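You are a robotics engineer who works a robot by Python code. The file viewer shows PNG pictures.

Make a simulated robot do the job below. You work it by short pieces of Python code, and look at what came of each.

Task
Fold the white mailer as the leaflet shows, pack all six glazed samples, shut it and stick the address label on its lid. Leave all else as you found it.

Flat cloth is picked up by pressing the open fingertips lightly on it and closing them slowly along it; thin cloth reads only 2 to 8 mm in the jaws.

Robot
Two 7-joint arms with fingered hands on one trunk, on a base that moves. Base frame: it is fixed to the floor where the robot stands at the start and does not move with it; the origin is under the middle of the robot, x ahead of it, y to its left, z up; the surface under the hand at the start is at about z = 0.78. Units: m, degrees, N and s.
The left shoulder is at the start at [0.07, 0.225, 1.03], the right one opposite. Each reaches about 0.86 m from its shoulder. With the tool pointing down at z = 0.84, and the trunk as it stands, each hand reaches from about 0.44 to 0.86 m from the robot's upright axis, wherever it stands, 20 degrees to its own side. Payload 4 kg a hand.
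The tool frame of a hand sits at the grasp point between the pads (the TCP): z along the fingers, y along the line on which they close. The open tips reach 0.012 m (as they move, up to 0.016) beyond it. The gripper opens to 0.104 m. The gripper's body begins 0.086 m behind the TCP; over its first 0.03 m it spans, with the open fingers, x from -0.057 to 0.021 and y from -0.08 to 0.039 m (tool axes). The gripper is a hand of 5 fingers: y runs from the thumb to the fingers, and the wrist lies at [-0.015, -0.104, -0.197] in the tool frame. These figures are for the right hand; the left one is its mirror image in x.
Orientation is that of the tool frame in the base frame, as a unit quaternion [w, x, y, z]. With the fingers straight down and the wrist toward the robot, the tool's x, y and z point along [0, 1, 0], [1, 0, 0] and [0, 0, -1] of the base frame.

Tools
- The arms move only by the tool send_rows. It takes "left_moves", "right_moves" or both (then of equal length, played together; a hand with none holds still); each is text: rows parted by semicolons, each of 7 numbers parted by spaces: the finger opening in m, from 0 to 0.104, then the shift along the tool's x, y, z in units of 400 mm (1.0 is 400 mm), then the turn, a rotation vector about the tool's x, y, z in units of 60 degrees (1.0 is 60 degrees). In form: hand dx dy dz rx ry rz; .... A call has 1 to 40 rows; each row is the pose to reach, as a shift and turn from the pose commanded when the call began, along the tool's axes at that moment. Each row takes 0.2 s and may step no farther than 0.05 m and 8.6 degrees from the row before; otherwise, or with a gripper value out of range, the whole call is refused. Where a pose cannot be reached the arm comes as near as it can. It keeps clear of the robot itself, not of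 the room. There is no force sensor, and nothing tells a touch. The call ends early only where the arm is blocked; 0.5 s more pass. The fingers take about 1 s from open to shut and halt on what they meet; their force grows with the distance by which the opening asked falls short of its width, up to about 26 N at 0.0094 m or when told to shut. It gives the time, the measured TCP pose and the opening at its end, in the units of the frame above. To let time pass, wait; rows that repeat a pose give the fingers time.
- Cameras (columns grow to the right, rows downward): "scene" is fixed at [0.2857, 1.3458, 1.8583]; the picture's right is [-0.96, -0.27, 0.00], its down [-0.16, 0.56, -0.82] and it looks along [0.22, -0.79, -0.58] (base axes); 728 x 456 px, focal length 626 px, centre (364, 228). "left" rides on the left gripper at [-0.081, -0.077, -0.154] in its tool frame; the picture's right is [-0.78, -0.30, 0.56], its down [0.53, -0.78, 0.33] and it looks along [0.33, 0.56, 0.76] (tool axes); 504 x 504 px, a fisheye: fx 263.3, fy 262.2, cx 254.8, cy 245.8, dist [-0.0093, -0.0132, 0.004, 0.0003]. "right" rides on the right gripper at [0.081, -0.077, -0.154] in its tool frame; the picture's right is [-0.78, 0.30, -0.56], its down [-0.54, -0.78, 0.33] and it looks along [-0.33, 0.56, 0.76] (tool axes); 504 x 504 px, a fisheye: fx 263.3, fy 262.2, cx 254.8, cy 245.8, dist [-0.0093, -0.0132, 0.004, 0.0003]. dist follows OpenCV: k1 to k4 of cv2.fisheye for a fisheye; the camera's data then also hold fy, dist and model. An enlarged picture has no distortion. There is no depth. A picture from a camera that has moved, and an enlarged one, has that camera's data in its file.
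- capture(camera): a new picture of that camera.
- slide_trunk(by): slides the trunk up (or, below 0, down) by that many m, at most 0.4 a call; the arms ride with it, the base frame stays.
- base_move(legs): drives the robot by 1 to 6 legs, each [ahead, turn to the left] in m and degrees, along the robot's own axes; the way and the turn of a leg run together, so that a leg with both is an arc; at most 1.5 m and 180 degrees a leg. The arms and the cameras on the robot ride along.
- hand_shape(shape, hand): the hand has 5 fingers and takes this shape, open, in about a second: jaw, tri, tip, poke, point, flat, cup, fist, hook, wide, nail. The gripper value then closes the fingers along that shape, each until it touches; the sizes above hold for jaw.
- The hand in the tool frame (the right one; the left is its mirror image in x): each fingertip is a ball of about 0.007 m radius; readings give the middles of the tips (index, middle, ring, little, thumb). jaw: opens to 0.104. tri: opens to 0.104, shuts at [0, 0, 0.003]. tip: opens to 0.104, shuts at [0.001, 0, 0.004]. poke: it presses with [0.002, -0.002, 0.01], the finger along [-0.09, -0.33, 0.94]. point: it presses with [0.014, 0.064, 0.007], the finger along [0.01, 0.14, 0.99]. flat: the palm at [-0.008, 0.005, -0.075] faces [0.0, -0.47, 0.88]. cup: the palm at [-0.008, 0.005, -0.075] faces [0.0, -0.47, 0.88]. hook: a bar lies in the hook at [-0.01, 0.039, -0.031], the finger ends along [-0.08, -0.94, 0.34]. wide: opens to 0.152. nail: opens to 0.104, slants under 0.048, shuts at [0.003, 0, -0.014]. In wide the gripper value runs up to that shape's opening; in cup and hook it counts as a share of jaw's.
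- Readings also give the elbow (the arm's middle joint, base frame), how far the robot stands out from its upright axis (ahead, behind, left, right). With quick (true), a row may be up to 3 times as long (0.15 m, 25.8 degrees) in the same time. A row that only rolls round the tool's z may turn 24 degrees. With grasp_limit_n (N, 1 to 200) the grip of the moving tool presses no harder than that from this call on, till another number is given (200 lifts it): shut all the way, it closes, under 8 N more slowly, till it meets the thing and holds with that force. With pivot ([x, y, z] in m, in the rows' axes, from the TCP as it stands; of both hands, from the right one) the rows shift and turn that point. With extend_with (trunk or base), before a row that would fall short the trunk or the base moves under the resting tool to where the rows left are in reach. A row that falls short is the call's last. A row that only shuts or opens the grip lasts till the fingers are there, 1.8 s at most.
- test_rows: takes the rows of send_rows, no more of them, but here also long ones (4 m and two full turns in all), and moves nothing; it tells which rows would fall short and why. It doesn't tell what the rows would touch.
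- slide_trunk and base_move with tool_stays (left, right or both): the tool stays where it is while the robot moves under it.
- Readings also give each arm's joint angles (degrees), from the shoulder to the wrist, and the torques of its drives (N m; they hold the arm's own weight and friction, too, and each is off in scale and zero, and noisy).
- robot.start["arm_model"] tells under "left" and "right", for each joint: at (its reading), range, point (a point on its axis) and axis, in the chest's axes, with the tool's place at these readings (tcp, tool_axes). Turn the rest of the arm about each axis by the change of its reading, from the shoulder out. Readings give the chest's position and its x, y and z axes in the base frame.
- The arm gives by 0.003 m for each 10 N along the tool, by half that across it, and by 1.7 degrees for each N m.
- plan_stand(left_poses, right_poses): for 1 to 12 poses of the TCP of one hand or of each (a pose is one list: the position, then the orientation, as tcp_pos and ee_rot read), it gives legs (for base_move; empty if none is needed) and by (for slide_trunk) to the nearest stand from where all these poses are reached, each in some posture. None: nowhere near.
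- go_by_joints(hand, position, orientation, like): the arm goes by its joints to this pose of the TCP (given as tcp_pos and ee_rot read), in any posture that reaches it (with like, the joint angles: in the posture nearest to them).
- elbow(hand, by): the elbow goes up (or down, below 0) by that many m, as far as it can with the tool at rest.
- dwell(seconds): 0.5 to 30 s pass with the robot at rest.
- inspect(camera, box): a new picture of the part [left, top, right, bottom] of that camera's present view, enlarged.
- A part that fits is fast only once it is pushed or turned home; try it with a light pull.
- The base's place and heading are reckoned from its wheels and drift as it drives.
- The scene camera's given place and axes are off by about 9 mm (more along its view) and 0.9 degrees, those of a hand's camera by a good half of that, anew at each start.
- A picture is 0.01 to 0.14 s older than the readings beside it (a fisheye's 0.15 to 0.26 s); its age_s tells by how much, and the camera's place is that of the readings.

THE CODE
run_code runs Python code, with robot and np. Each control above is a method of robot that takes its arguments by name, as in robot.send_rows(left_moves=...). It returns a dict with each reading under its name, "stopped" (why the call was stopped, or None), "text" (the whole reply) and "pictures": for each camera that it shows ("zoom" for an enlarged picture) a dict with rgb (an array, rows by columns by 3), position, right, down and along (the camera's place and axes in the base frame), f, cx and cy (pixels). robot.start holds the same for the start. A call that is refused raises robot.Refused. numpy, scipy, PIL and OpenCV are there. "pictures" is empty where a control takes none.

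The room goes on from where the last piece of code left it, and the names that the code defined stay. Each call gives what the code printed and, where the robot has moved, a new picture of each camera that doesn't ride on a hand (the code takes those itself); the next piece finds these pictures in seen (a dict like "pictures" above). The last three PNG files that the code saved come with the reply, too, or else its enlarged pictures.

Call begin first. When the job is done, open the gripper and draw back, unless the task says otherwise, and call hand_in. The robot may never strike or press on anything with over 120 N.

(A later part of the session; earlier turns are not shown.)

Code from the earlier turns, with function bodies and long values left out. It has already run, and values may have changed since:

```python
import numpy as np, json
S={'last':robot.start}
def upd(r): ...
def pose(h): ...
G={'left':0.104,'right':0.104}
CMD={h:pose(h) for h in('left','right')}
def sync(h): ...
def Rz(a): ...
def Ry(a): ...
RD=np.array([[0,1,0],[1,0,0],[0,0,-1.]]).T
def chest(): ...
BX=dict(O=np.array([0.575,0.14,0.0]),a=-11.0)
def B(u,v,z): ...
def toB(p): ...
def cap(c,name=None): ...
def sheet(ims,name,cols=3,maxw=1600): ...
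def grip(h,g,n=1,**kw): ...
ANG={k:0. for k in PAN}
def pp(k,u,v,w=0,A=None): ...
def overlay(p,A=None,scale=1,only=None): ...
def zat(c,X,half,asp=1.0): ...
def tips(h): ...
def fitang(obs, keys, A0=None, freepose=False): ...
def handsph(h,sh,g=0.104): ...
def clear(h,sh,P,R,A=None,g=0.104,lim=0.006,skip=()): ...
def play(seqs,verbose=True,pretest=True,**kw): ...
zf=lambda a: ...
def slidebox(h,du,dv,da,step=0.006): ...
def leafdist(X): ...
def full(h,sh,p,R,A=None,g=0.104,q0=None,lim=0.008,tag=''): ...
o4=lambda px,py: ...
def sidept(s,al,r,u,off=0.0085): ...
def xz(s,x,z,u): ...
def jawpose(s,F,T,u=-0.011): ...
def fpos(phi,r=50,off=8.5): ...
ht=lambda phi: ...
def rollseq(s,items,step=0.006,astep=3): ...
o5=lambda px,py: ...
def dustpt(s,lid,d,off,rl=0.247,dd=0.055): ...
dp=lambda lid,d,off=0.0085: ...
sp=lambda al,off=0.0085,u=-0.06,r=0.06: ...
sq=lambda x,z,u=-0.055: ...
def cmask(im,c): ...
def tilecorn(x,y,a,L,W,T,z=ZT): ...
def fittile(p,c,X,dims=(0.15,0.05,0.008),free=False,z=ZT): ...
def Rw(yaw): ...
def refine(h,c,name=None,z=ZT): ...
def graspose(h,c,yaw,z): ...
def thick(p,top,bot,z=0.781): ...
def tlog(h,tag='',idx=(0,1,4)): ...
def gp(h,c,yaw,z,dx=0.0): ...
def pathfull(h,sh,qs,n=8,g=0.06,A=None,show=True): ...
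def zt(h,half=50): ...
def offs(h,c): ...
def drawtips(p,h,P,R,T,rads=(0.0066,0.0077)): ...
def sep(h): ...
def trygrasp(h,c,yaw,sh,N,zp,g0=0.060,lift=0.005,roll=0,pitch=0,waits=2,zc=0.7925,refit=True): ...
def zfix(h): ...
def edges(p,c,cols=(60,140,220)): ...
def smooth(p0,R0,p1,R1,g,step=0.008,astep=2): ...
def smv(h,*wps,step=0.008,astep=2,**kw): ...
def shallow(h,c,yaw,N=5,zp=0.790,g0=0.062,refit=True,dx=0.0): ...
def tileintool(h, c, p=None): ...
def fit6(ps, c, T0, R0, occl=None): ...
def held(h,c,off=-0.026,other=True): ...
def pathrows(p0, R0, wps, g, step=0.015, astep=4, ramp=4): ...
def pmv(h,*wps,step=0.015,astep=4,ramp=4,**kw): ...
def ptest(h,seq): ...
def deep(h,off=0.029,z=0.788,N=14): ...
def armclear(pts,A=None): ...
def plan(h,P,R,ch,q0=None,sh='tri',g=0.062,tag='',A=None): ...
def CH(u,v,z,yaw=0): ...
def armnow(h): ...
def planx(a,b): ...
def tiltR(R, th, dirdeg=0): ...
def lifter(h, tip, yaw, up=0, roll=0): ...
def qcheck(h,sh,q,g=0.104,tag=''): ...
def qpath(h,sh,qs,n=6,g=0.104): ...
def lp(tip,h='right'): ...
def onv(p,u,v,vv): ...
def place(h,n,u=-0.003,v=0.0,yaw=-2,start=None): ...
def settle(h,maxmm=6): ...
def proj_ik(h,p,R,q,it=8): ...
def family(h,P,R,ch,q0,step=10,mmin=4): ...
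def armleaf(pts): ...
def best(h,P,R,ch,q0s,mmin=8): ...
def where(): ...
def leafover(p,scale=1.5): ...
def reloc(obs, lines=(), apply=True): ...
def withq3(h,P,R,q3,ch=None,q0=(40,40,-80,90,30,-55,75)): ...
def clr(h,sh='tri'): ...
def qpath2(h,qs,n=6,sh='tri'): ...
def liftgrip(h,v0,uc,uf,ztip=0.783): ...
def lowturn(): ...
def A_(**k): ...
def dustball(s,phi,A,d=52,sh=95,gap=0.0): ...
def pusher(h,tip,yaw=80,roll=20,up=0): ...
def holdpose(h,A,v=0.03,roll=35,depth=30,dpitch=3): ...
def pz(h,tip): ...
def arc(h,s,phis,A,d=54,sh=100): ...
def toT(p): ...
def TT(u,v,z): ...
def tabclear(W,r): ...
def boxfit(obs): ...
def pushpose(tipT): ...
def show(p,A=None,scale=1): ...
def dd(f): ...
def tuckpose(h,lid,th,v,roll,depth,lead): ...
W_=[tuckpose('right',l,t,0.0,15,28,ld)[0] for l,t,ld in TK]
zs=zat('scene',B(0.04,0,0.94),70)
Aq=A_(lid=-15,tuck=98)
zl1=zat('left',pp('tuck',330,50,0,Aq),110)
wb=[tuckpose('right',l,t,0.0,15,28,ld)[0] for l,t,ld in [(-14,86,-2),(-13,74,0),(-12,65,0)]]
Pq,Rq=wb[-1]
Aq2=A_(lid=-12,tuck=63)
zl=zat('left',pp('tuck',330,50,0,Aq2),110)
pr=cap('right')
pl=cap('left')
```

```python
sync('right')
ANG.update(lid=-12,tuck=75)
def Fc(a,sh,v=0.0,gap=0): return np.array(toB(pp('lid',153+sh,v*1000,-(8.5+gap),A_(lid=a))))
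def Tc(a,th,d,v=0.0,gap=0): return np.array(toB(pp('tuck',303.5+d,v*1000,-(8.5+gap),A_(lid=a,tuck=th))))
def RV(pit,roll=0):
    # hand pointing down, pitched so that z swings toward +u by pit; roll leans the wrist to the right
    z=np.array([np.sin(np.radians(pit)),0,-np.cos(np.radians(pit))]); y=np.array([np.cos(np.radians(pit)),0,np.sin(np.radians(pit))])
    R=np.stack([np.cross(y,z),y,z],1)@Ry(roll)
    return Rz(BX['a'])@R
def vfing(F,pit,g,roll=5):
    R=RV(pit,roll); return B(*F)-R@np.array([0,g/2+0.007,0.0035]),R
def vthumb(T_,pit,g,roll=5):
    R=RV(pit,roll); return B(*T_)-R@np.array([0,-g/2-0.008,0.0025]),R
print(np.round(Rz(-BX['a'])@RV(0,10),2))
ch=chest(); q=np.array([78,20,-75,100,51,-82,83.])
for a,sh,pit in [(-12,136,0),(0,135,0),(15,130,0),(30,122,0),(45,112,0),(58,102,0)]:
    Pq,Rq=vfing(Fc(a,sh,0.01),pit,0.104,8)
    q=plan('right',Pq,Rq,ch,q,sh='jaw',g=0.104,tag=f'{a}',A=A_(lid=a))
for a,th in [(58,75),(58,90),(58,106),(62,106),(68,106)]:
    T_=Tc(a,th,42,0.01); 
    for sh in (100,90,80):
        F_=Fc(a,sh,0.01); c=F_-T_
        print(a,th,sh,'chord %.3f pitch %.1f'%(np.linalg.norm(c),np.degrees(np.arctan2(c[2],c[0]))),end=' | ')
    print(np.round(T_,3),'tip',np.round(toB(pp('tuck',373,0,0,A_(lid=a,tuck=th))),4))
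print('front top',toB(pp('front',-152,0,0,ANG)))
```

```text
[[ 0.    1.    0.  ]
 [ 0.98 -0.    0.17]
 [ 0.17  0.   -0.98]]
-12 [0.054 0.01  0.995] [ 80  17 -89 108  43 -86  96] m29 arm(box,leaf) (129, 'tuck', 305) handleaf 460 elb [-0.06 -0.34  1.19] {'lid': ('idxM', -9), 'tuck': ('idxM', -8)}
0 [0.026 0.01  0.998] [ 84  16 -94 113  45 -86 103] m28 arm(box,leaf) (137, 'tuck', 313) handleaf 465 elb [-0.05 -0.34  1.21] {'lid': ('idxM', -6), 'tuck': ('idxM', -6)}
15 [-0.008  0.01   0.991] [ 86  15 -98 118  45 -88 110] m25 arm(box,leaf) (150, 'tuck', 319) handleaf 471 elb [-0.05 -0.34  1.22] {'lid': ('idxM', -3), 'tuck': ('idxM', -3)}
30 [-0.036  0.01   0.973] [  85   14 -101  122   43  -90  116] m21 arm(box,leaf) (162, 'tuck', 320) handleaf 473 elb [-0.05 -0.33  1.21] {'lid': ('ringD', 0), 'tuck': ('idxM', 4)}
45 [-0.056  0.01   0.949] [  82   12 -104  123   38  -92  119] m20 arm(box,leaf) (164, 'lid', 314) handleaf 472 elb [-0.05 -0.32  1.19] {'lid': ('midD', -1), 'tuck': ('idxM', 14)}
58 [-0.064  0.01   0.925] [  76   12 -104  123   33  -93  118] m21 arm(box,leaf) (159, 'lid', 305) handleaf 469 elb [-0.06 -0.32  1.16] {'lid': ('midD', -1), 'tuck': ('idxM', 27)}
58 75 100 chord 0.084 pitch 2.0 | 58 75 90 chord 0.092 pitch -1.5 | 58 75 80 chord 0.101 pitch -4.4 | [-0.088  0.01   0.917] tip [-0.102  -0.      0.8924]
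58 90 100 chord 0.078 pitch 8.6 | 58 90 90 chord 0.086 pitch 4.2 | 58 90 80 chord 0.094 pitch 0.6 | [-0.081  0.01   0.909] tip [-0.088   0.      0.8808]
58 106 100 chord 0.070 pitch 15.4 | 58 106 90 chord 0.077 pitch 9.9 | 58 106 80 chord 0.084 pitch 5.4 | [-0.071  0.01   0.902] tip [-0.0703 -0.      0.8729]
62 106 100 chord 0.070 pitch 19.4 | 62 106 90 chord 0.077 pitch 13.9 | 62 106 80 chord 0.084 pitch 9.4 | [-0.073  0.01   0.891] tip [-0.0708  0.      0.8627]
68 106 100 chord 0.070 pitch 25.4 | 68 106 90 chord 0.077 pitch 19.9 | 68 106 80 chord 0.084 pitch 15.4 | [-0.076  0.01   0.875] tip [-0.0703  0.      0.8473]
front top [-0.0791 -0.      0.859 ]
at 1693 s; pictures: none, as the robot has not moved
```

```python
P0,R0r=CMD['right']
grip('right',0.104,2)
Ps,Rs=vfing(Fc(-12,134,0.01,gap=20),0,0.104,8)
pmv('right',(P0+np.array([0,0,0.05]),R0r),(Ps+np.array([0,0,0.085]),Rs),step=0.02,astep=5)
sync('right')
print(clear('right','jaw',Ps,Rs,ANG,0.104,0.02))
pmv('right',(Ps,Rs))
clr('right','jaw')
zl=zat('left',pp('tuck',330,50,0,ANG),110); pr=cap('right'); pl=cap('left')
sheet([overlay(zl,ANG,1.5), overlay(pr,ANG,1.5)],'s14.png',cols=2)
```

```text
right at [0.5927 0.1225 1.0634] err [ 0.0003 -0.0002 -0.0003] aerr 0.2 gap 0.0978 t 1698.7 q [67.9, 21.7, -104.3, 128.7, -30.3, -100.3, 103.0]
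right at [0.644  0.1338 1.0731] err [ 0.0009 -0.0004 -0.0005] aerr 0.4 gap 0.098 t 1702.7 q [74.5, 12.8, -69.1, 104.6, 41.8, -98.9, 81.2]
{'lid': ('idxM', 6), 'tuck': ('thB', 3)}
right at [0.644  0.1338 0.9879] err [ 0.0009 -0.0004 -0.0007] aerr 0.4 gap 0.098 t 1705.1 q [66.7, 14.6, -75.6, 103.9, 33.4, -91.1, 83.3]
   at [0.074 0.009 0.988] q [ 67  15 -76 104  33 -91  83] arm 293 hand 458 chest z 1.244
at 1706 s; pictures: scene, s14.png
```

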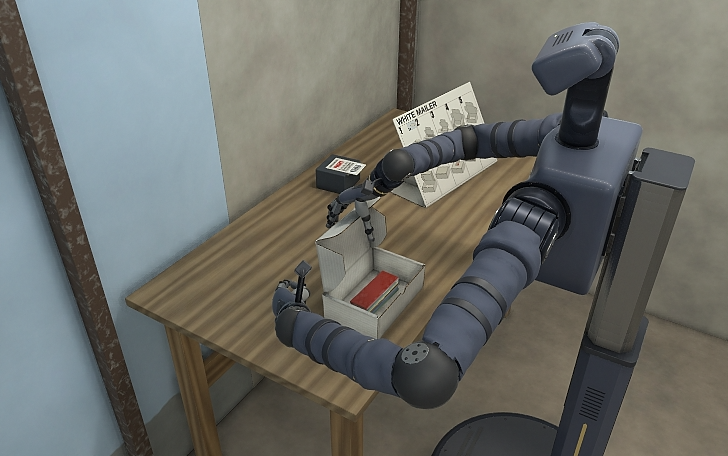

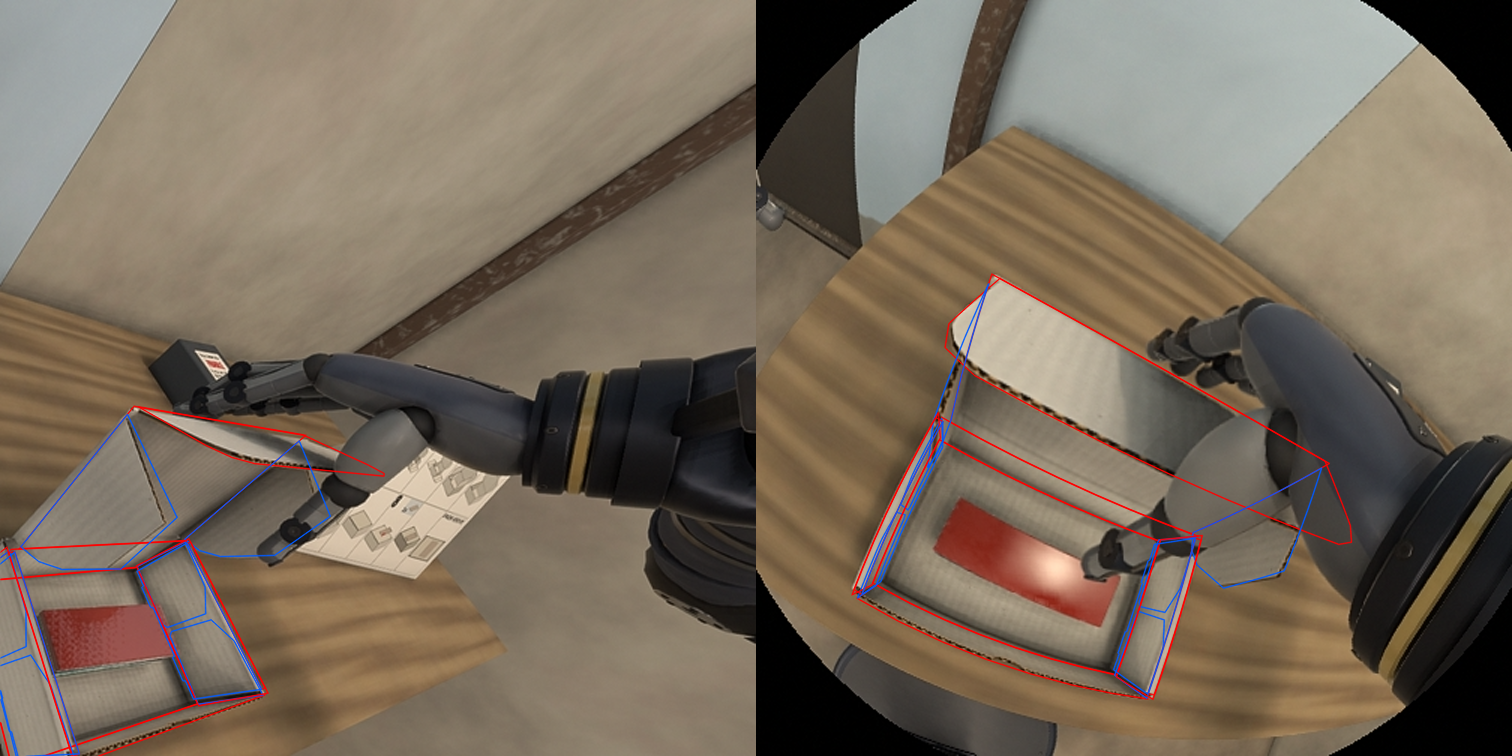

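```python
LP=[(-12,136,8),(-3,136,6),(6,135,4),(15,133,2)]
pmv('right',*[vfing(Fc(a,sh,0.01,gap=gp),0,0.104,8) for a,sh,gp in LP],step=0.008)
Aq=A_(lid=15)
pr=cap('right'); pl=cap('left')
sheet([overlay(pl,Aq,1.5), overlay(pr,Aq,1.5)],'s15.png',cols=2)
```

```text
right at [0.5657 0.1574 0.9929] err [-0.0008  0.0003 -0.0018] aerr 0.2 gap 0.0985 t 1711.4 q [64.2, 14.4, -77.6, 118.3, 31.1, -101.8, 92.2]
at 1711 s; pictures: scene, s15.png
```

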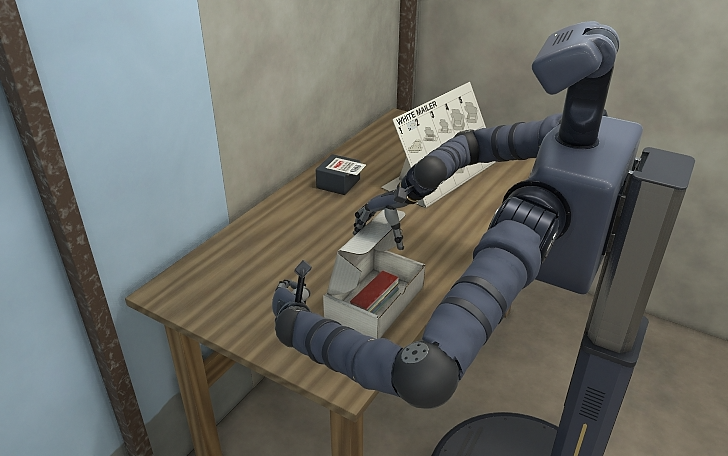

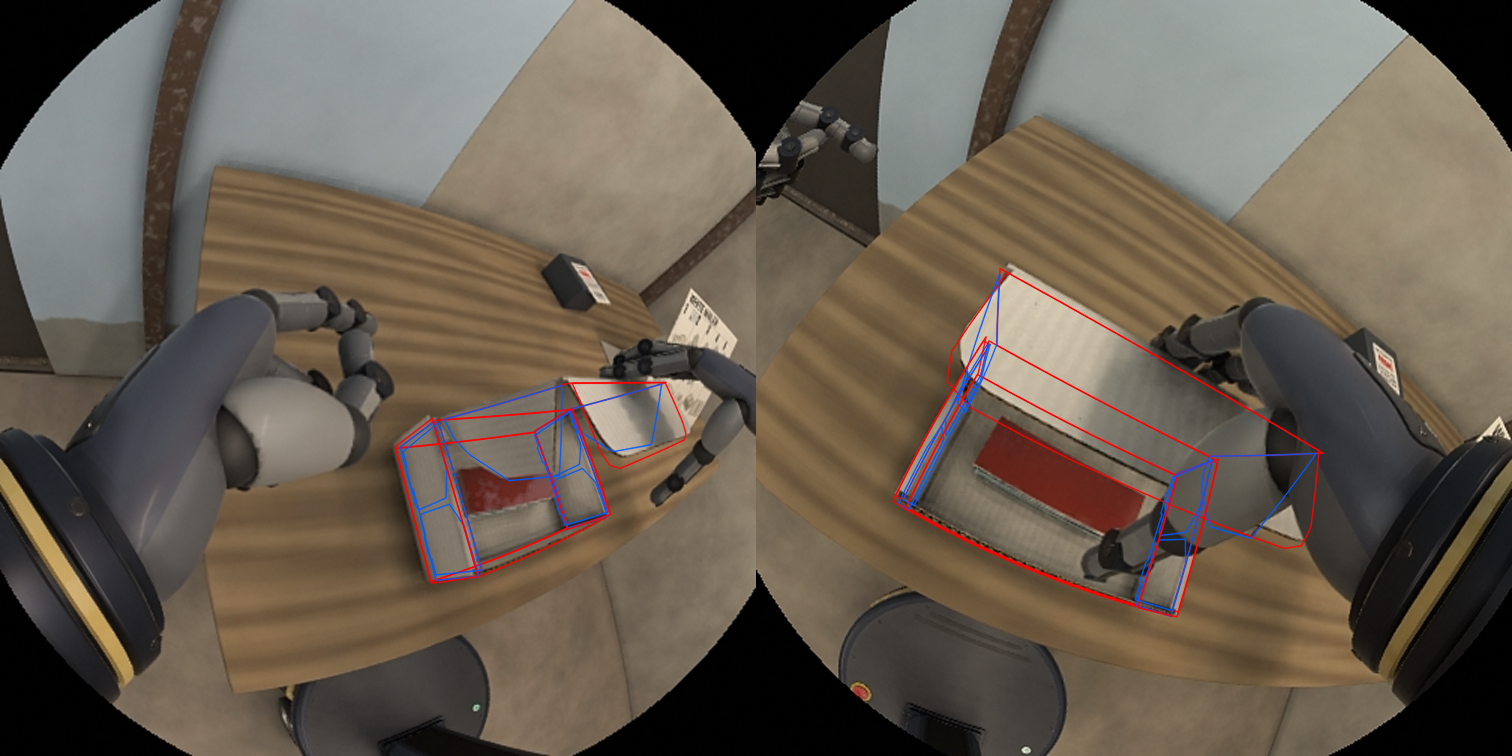

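```python
LP=[(24,129,0),(32,124,-1),(40,118,-1)]
pmv('right',*[vfing(Fc(a,sh,0.01,gap=gp),0,0.104,8) for a,sh,gp in LP],step=0.008)
Aq=A_(lid=40,tuck=72)
pr=cap('right'); zl=zat('left',B(0,0.05,0.89),110); zs=zat('scene',B(0.0,0,0.89),65)
sheet([overlay(zl,Aq,1.5), overlay(pr,Aq,1.5),zs['rgb']],'s16.png',cols=2)
```

```text
right at [0.5228 0.1716 0.9588] err [0.0002 0.0014 0.0001] aerr 0.2 gap 0.0953 t 1714.1 q [59.8, 13.9, -83.7, 123.6, 25.1, -104.4, 98.1]
at 1715 s; pictures: scene, s16.png
```

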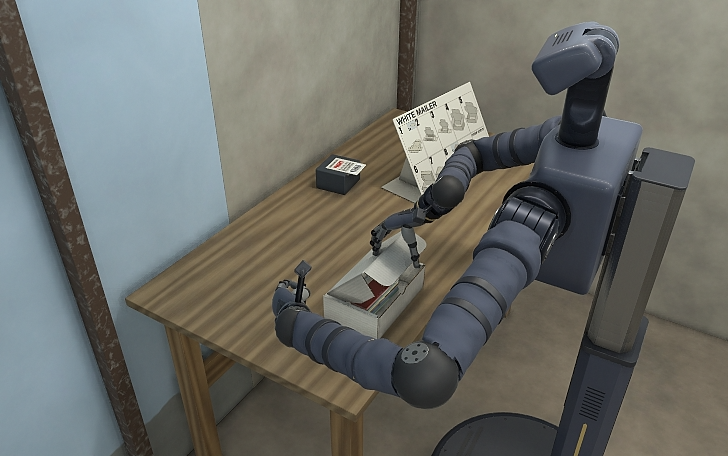

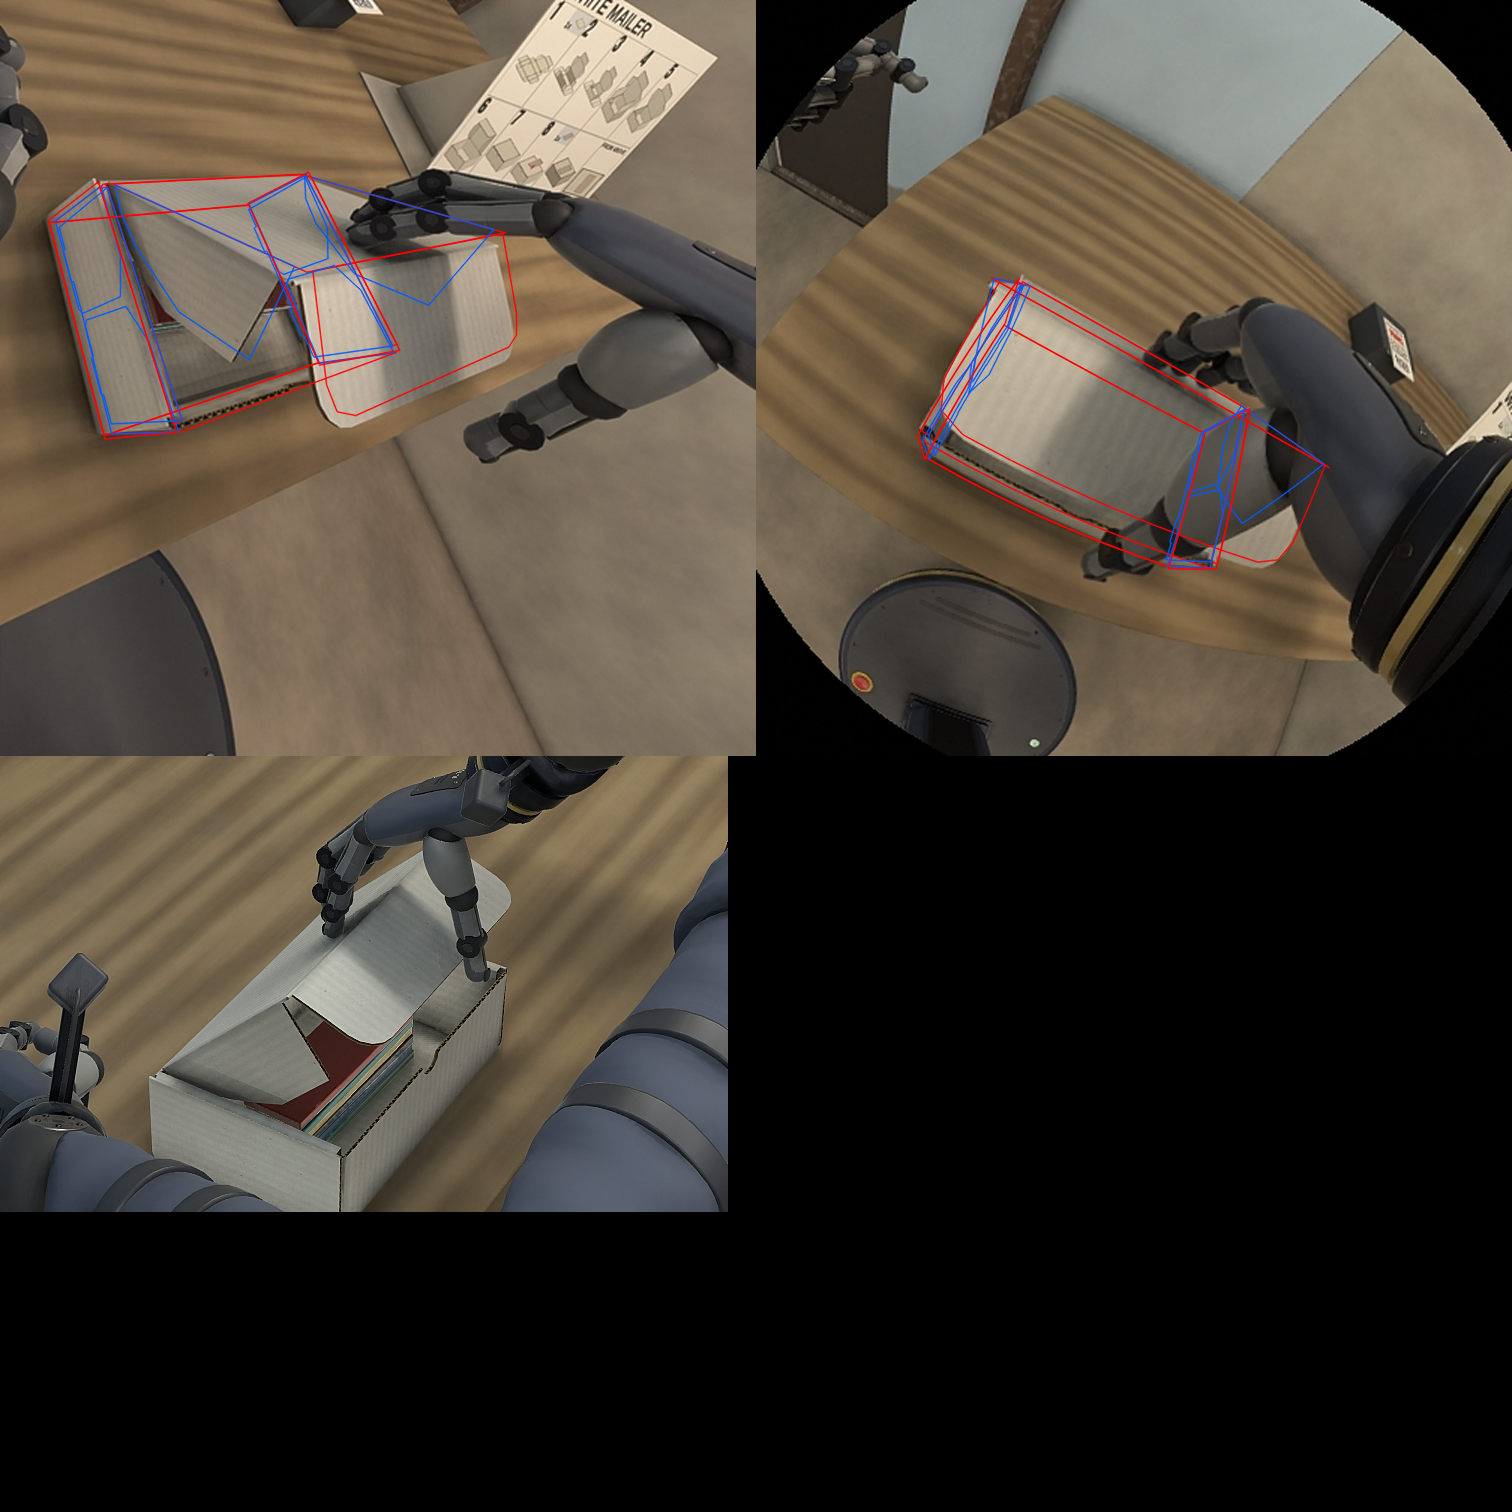

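```python
LP=[(47,114,-1),(55,109,-1)]
pmv('right',*[vfing(Fc(a,sh,0.01,gap=gp),0,0.104,8) for a,sh,gp in LP],step=0.008)
Aq=A_(lid=55,tuck=73)
pr=cap('right'); zl=zat('left',B(0,0.05,0.87),90); zs=zat('scene',B(0.0,0,0.87),60)
sheet([overlay(zl,Aq,1.5), overlay(pr,Aq,1.5),zs['rgb']],'s17.png',cols=2)
def backstop(u,v,z,tilt=10,yaw=-90,pit=0):
    R=Rz(BX['a'])@Ry(tilt)@Rz(yaw)@Ry(-pit)@RD
    return B(u,v,z),R
ch=chest()
for tilt,yaw,pit in [(10,-90,0),(10,-90,15),(5,-90,25),(15,-90,25)]:
    Pk,Rk=backstop(0.092,0.015,0.835,tilt,yaw,pit); print(np.round((Rz(-BX['a'])@Rk).T,2).tolist())
    plan('left',Pk,Rk,ch,np.array([40,40,-50,90,60,-70,0.]),sh='jaw',g=0.104,A=Aq)
```

```text
right at [0.5072 0.1748 0.9315] err [-0.0011  0.0003 -0.0006] aerr 0.2 gap 0.0953 t 1719.2 q [57.4, 14.2, -87.8, 123.8, 21.2, -103.1, 100.4]
[[0.98, 0.0, -0.17], [0.0, -1.0, -0.0], [-0.17, -0.0, -0.98]]
 [0.092 0.015 0.835] [ 52  19 -57  61  87 -76 -60] m39 arm(box,leaf) (85, 'lid', 574) handleaf 423 elb [-0.13  0.27  1.06] {'back': ('idxD', 1), 'lid': ('idxM', 4), 'eBL': ('thD', 38), 'dL': ('thM', 35), 'spL': ('thM', 40), 'iL': ('thD', 37)}
[[0.98, 0.0, -0.17], [0.04, -0.97, 0.25], [-0.17, -0.26, -0.95]]
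 [0.092 0.015 0.835] [ 46  20 -48  59  97 -74 -71] m41 arm(box,leaf) (84, 'lid', 617) handleaf 429 elb [-0.15  0.28  1.03] {'base': ('thD', 28), 'back': ('idxD', 3), 'lid': ('thM', 4), 'eBL': ('thM', 38), 'dL': ('thM', 32), 'spL': ('thM', 37), 'iL': ('thM', 36)}
[[1.0, 0.0, -0.09], [0.04, -0.91, 0.42], [-0.08, -0.42, -0.9]]
 [0.092 0.015 0.835] [ 40  21 -42  60 102 -72 -81] m43 arm(box,leaf) (82, 'lid', 640) handleaf 433 elb [-0.17  0.29  1.01] {'base': ('thD', 20), 'back': ('thB', -1), 'lid': ('thB', -1), 'eBL': ('thB', 32), 'dL': ('thB', 24), 'sL': ('thB', 34), 'spL': ('thB', 30), 'iL': ('thB', 30)}
[[0.97, 0.0, -0.26], [0.11, -0.91, 0.41], [-0.23, -0.42, -0.88]]
 [0.092 0.015 0.835] [ 44  18 -42  50 104 -78 -77] m36 arm(box,leaf) (82, 'lid', 639) handleaf 433 elb [-0.15  0.27  1.03] {'base': ('thD', 19), 'back': ('thD', 0), 'lid': ('thB', 4), 'eBL': ('thB', 33), 'dL': ('thB', 27), 'sL': ('thB', 36), 'spL': ('thB', 32), 'iL': ('thB', 32)}
at 1721 s; pictures: scene, s17.png
```

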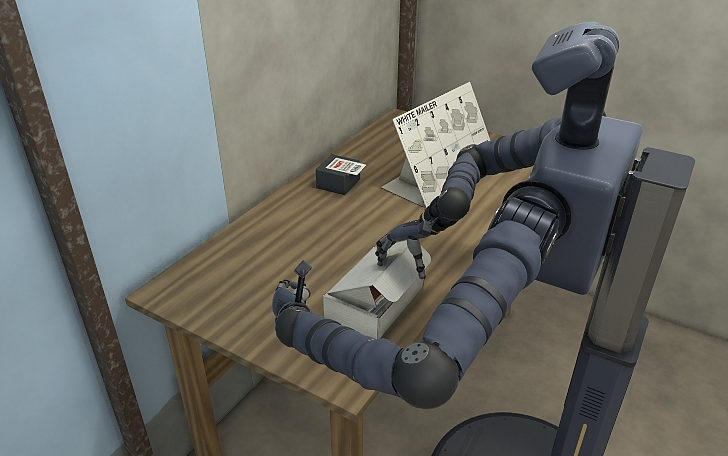

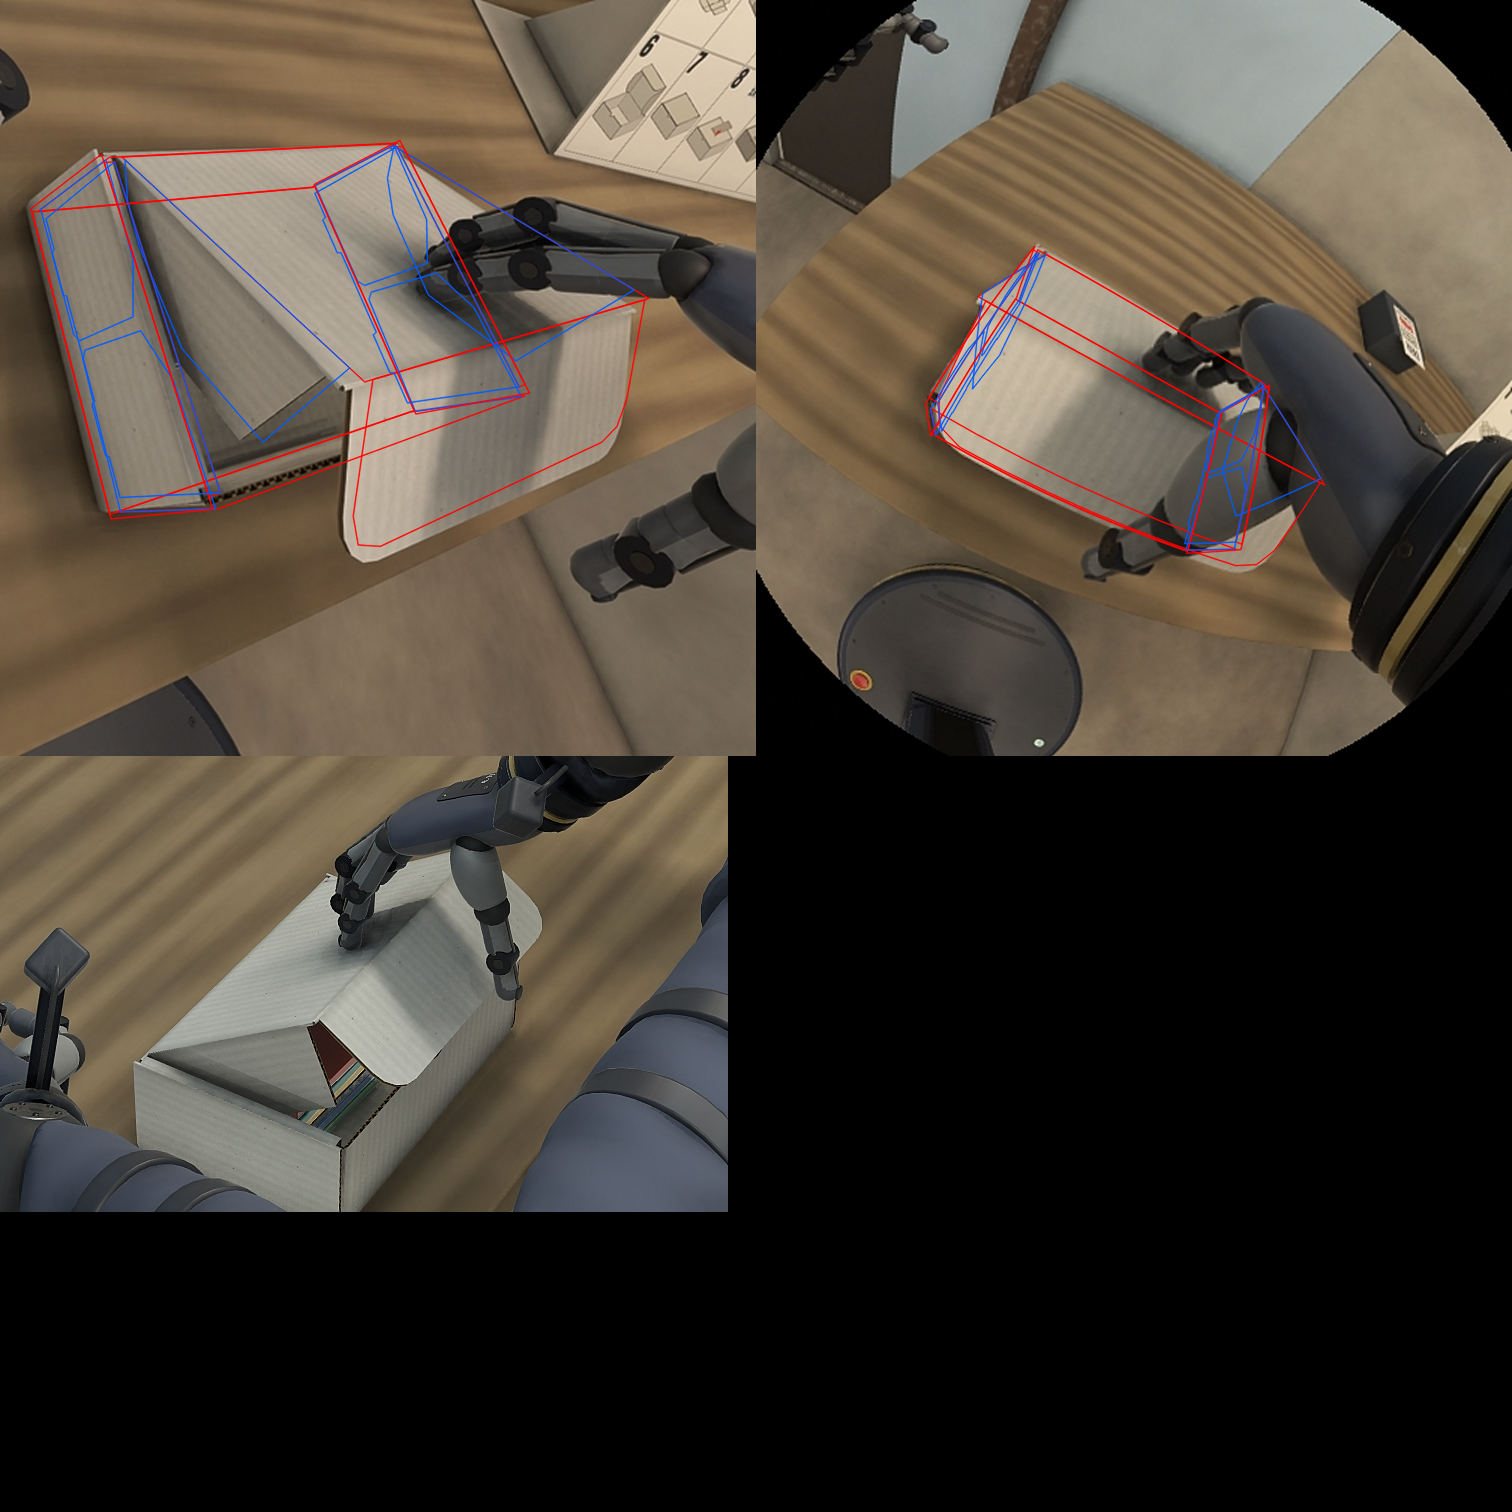

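```python
print(np.round(tips('right'),4)); print(S['last']['right_fingertips'])
seq=pathrows(*CMD['right'],[CMD['right']],0.104); print(len(seq),seq[0])
for g in (0.104,0.08,0.06,0.04):
    N_,C_,r_=handsph('right','jaw',g)
    for nm in ('idxD','midD','ringD','thD'):
        I=[i for i,n in enumerate(N_) if n==nm]; j=max(I,key=lambda i:C_[i][2]); print(g,nm,np.round(C_[j],4),r_[j],end=' | ')
    print()
k=1/1.5
print(fitang([(zl,(350*k,386*k),'lid',(303.5,110)),(zl,(634*k,310*k),'lid',(303.5,-110)),(zl,(238*k,438*k),'dL',(274,176.5)),(zl,(380*k,562*k),'tuck',(373,86))],['lid','tuck','dL'],Aq))
```

```text
[[-0.0182  0.0159  0.9269]
 [-0.0094 -0.0008  0.926 ]
 [-0.0093 -0.0176  0.9268]
 [-0.0113 -0.0357  0.945 ]
 [-0.1285  0.0087  0.9309]]
[[0.0056, 0.0505, 0.0054], [-0.0111, 0.0592, 0.004], [-0.0277, 0.0593, 0.0008], [-0.043, 0.0572, -0.0197], [-0.0007, -0.0599, 0.0005]]
4 (array([0.5083, 0.1745, 0.9321]), array([[ 0.2836,  0.9581,  0.0399],
       [ 0.9488, -0.2864,  0.1333],
       [ 0.1392,  0.    , -0.9903]]), 0.104)
0.104 idxD [0.006  0.0587 0.0034] 0.007 | 0.104 midD [-0.011   0.0597  0.0036] 0.007 | 0.104 ringD [-0.028   0.0587  0.    ] 0.007 | 0.104 thD [ 0.    -0.059  0.002] 0.007 | 
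0.08 idxD [0.006  0.0461 0.0034] 0.007 | 0.08 midD [-0.011   0.0468  0.0036] 0.007 | 0.08 ringD [-0.0279  0.0461  0.    ] 0.007 | 0.08 thD [ 0.     -0.0471  0.0021] 0.007 | 
0.06 idxD [0.006  0.0356 0.0035] 0.007 | 0.06 midD [-0.011   0.0361  0.0036] 0.007 | 0.06 ringD [-0.0278  0.0356  0.    ] 0.007 | 0.06 thD [ 0.     -0.0371  0.0022] 0.007 | 
0.04 idxD [0.006  0.025  0.0035] 0.007 | 0.04 midD [-0.011   0.0254  0.0037] 0.007 | 0.04 ringD [-0.0277  0.025   0.    ] 0.007 | 0.04 thD [ 0.     -0.0272  0.0023] 0.007 | 
{'lid': np.float64(57.6), 'tuck': np.float64(68.1), 'dL': np.float64(95.2)} [] res [3.7 2.8 4.7 0.7]
{'base': 0.0, 'front': 88, 'back': 90, 'lid': np.float64(57.6389527948829), 'tuck': np.float64(68.14952975900506), 'eFL': 90, 'eBL': 90, 'dL': np.float64(95.23719647283875), 'sL': 90, 'spL': 90, 'iL': 90, 'eFR': 90, 'eBR': 90, 'dR': 100, 'sR': 90, 'spR': 90, 'iR': 90}
at 1721 s; pictures: none, as the robot has not moved
```

```python
def vpose(F_,T_,roll=8):
    c=T_*0+F_-T_; L=np.hypot(c[0],c[2]); pit=np.degrees(np.arctan2(c[2],c[0])); g=L-0.0135
    R=RV(pit,roll); M=(F_+T_)/2; M[1]=0.01
    return B(*M)-R@np.array([0,-0.0005,0.004]),R,g
F_=Fc(58,112,0.01)
rows=[]
for g in (0.096,0.088,0.080,0.073):
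    Pq,Rq=vfing(F_,1,g,8); rows+= [(Pq,Rq,g)]*1
for th in (68,78,88):
    Pq,Rq,g=vpose(F_,Tc(58,th,44,0.01)); print(th,round(g,4),np.round(toB(Pq),4)); rows+=[(Pq,Rq,g)]*2
print(clear('right','jaw',Pq,Rq,A_(lid=58,tuck=88),g,0.012))
play({'right':rows})
print(np.round(tips('right'),4)); print(S['last']['right_fingertips'])
Aq=A_(lid=58,tuck=88,dL=96)
zl=zat('left',B(-0.02,0.05,0.87),90); zs=zat('scene',B(0.0,0,0.87),60)
sheet([overlay(zl,Aq,1.5),zs['rgb']],'s18.png',cols=2)
```

```text
68 0.0645 [-0.0526  0.0094  0.9277]
78 0.0614 [-0.0511  0.0094  0.9243]
88 0.0578 [-0.0489  0.0094  0.9212]
{'lid': ('midD', -1), 'tuck': ('thD', 1)}
right at [0.5246 0.1703 0.9213] err [-0.0015  0.0012  0.0001] aerr 0.3 gap 0.0832 t 1724.9 q [57.5, 13.7, -98.4, 123.2, 2.1, -103.1, 104.2]
[[-0.0074  0.0167  0.9288]
 [-0.0021  0.0002  0.9289]
 [-0.0059 -0.0178  0.9292]
 [-0.0081 -0.0334  0.9396]
 [-0.0908  0.011   0.9059]]
[[0.0058, 0.0437, 0.005], [-0.0107, 0.0488, 0.004], [-0.0284, 0.0452, 0.0002], [-0.0423, 0.0458, -0.0125], [0.0003, -0.0428, 0.0043]]
at 1726 s; pictures: scene, s18.png
```

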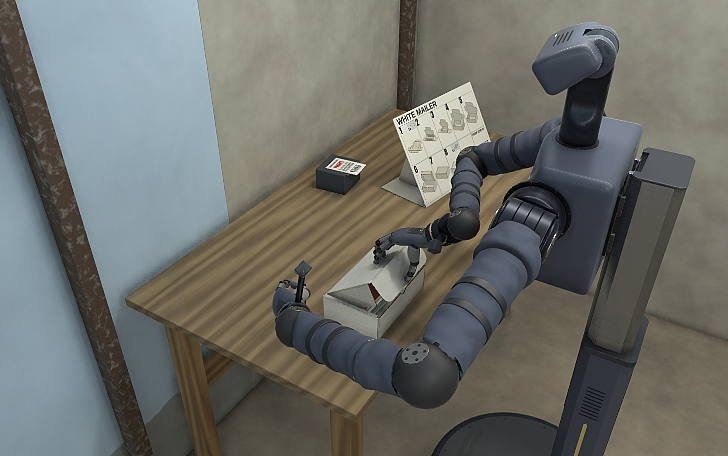

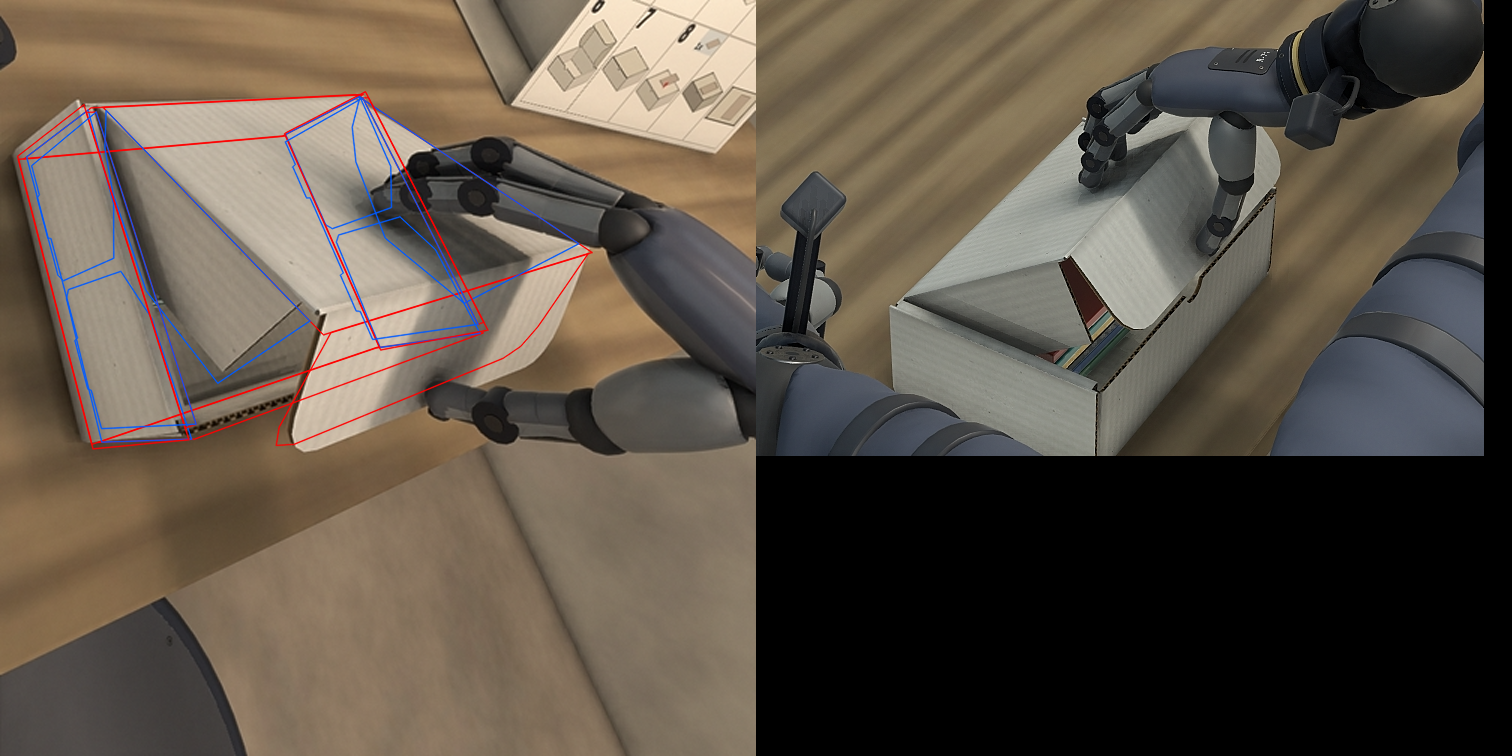

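```python
upd(robot.dwell(seconds=1.0))
print(S['last']['right_finger_gap'],G['right'])
print(np.round(tips('right'),4)); print(S['last']['right_fingertips'])
zl=zat('left',B(-0.02,0.05,0.87),90); zs=zat('scene',B(0.0,0,0.87),60)
sheet([overlay(zl,Aq,1.5),zs['rgb']],'s19.png',cols=2)
```

```text
0.077 0.05775722526487287
[[-0.0078  0.0167  0.9282]
 [-0.0044  0.0006  0.9278]
 [-0.0093 -0.0168  0.9287]
 [-0.0107 -0.0336  0.9394]
 [-0.0884  0.0106  0.9064]]
[[0.0058, 0.0433, 0.0055], [-0.0104, 0.0464, 0.0045], [-0.0273, 0.0419, 0.0], [-0.0424, 0.0433, -0.013], [-0.0001, -0.0402, 0.0047]]
at 1727 s; pictures: scene, s19.png
```

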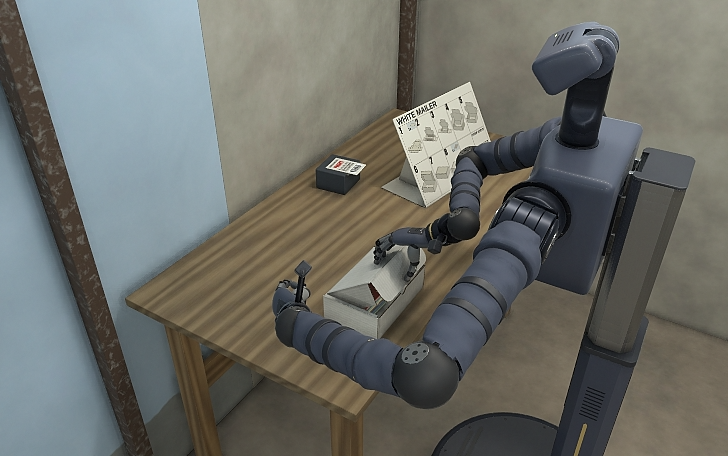

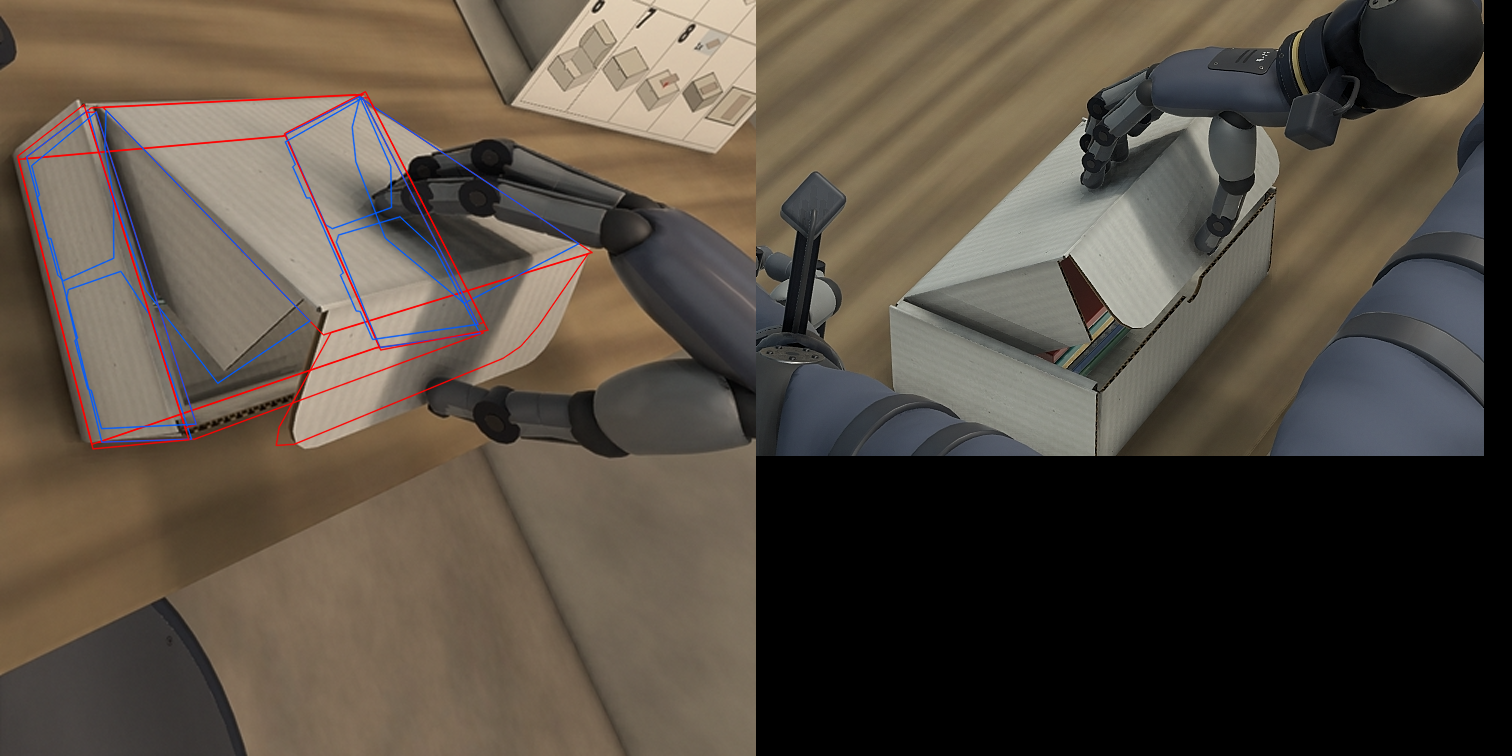

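```python
for i in range(3):
    upd(robot.dwell(seconds=1.0))
    print(S['last']['right_finger_gap'], np.round(np.array(S['last']['right_fingertips'])[:,1],4))
print(np.round(tips('right'),4))
zl=zat('left',B(-0.02,0.05,0.87),90); zs=zat('scene',B(0.0,0,0.87),60)
sheet([overlay(zl,Aq,1.5),zs['rgb']],'s20.png',cols=2)
```

```text
0.075 [ 0.0419  0.0451  0.0419  0.0428 -0.0401]
0.0738 [ 0.0419  0.0451  0.0419  0.0422 -0.0401]
0.0727 [ 0.0419  0.0444  0.0419  0.041  -0.0385]
[[-0.009   0.0167  0.928 ]
 [-0.0063  0.0001  0.9275]
 [-0.0091 -0.0169  0.9287]
 [-0.0127 -0.0339  0.9383]
 [-0.087   0.0107  0.9082]]
at 1730 s; pictures: scene, s20.png
```

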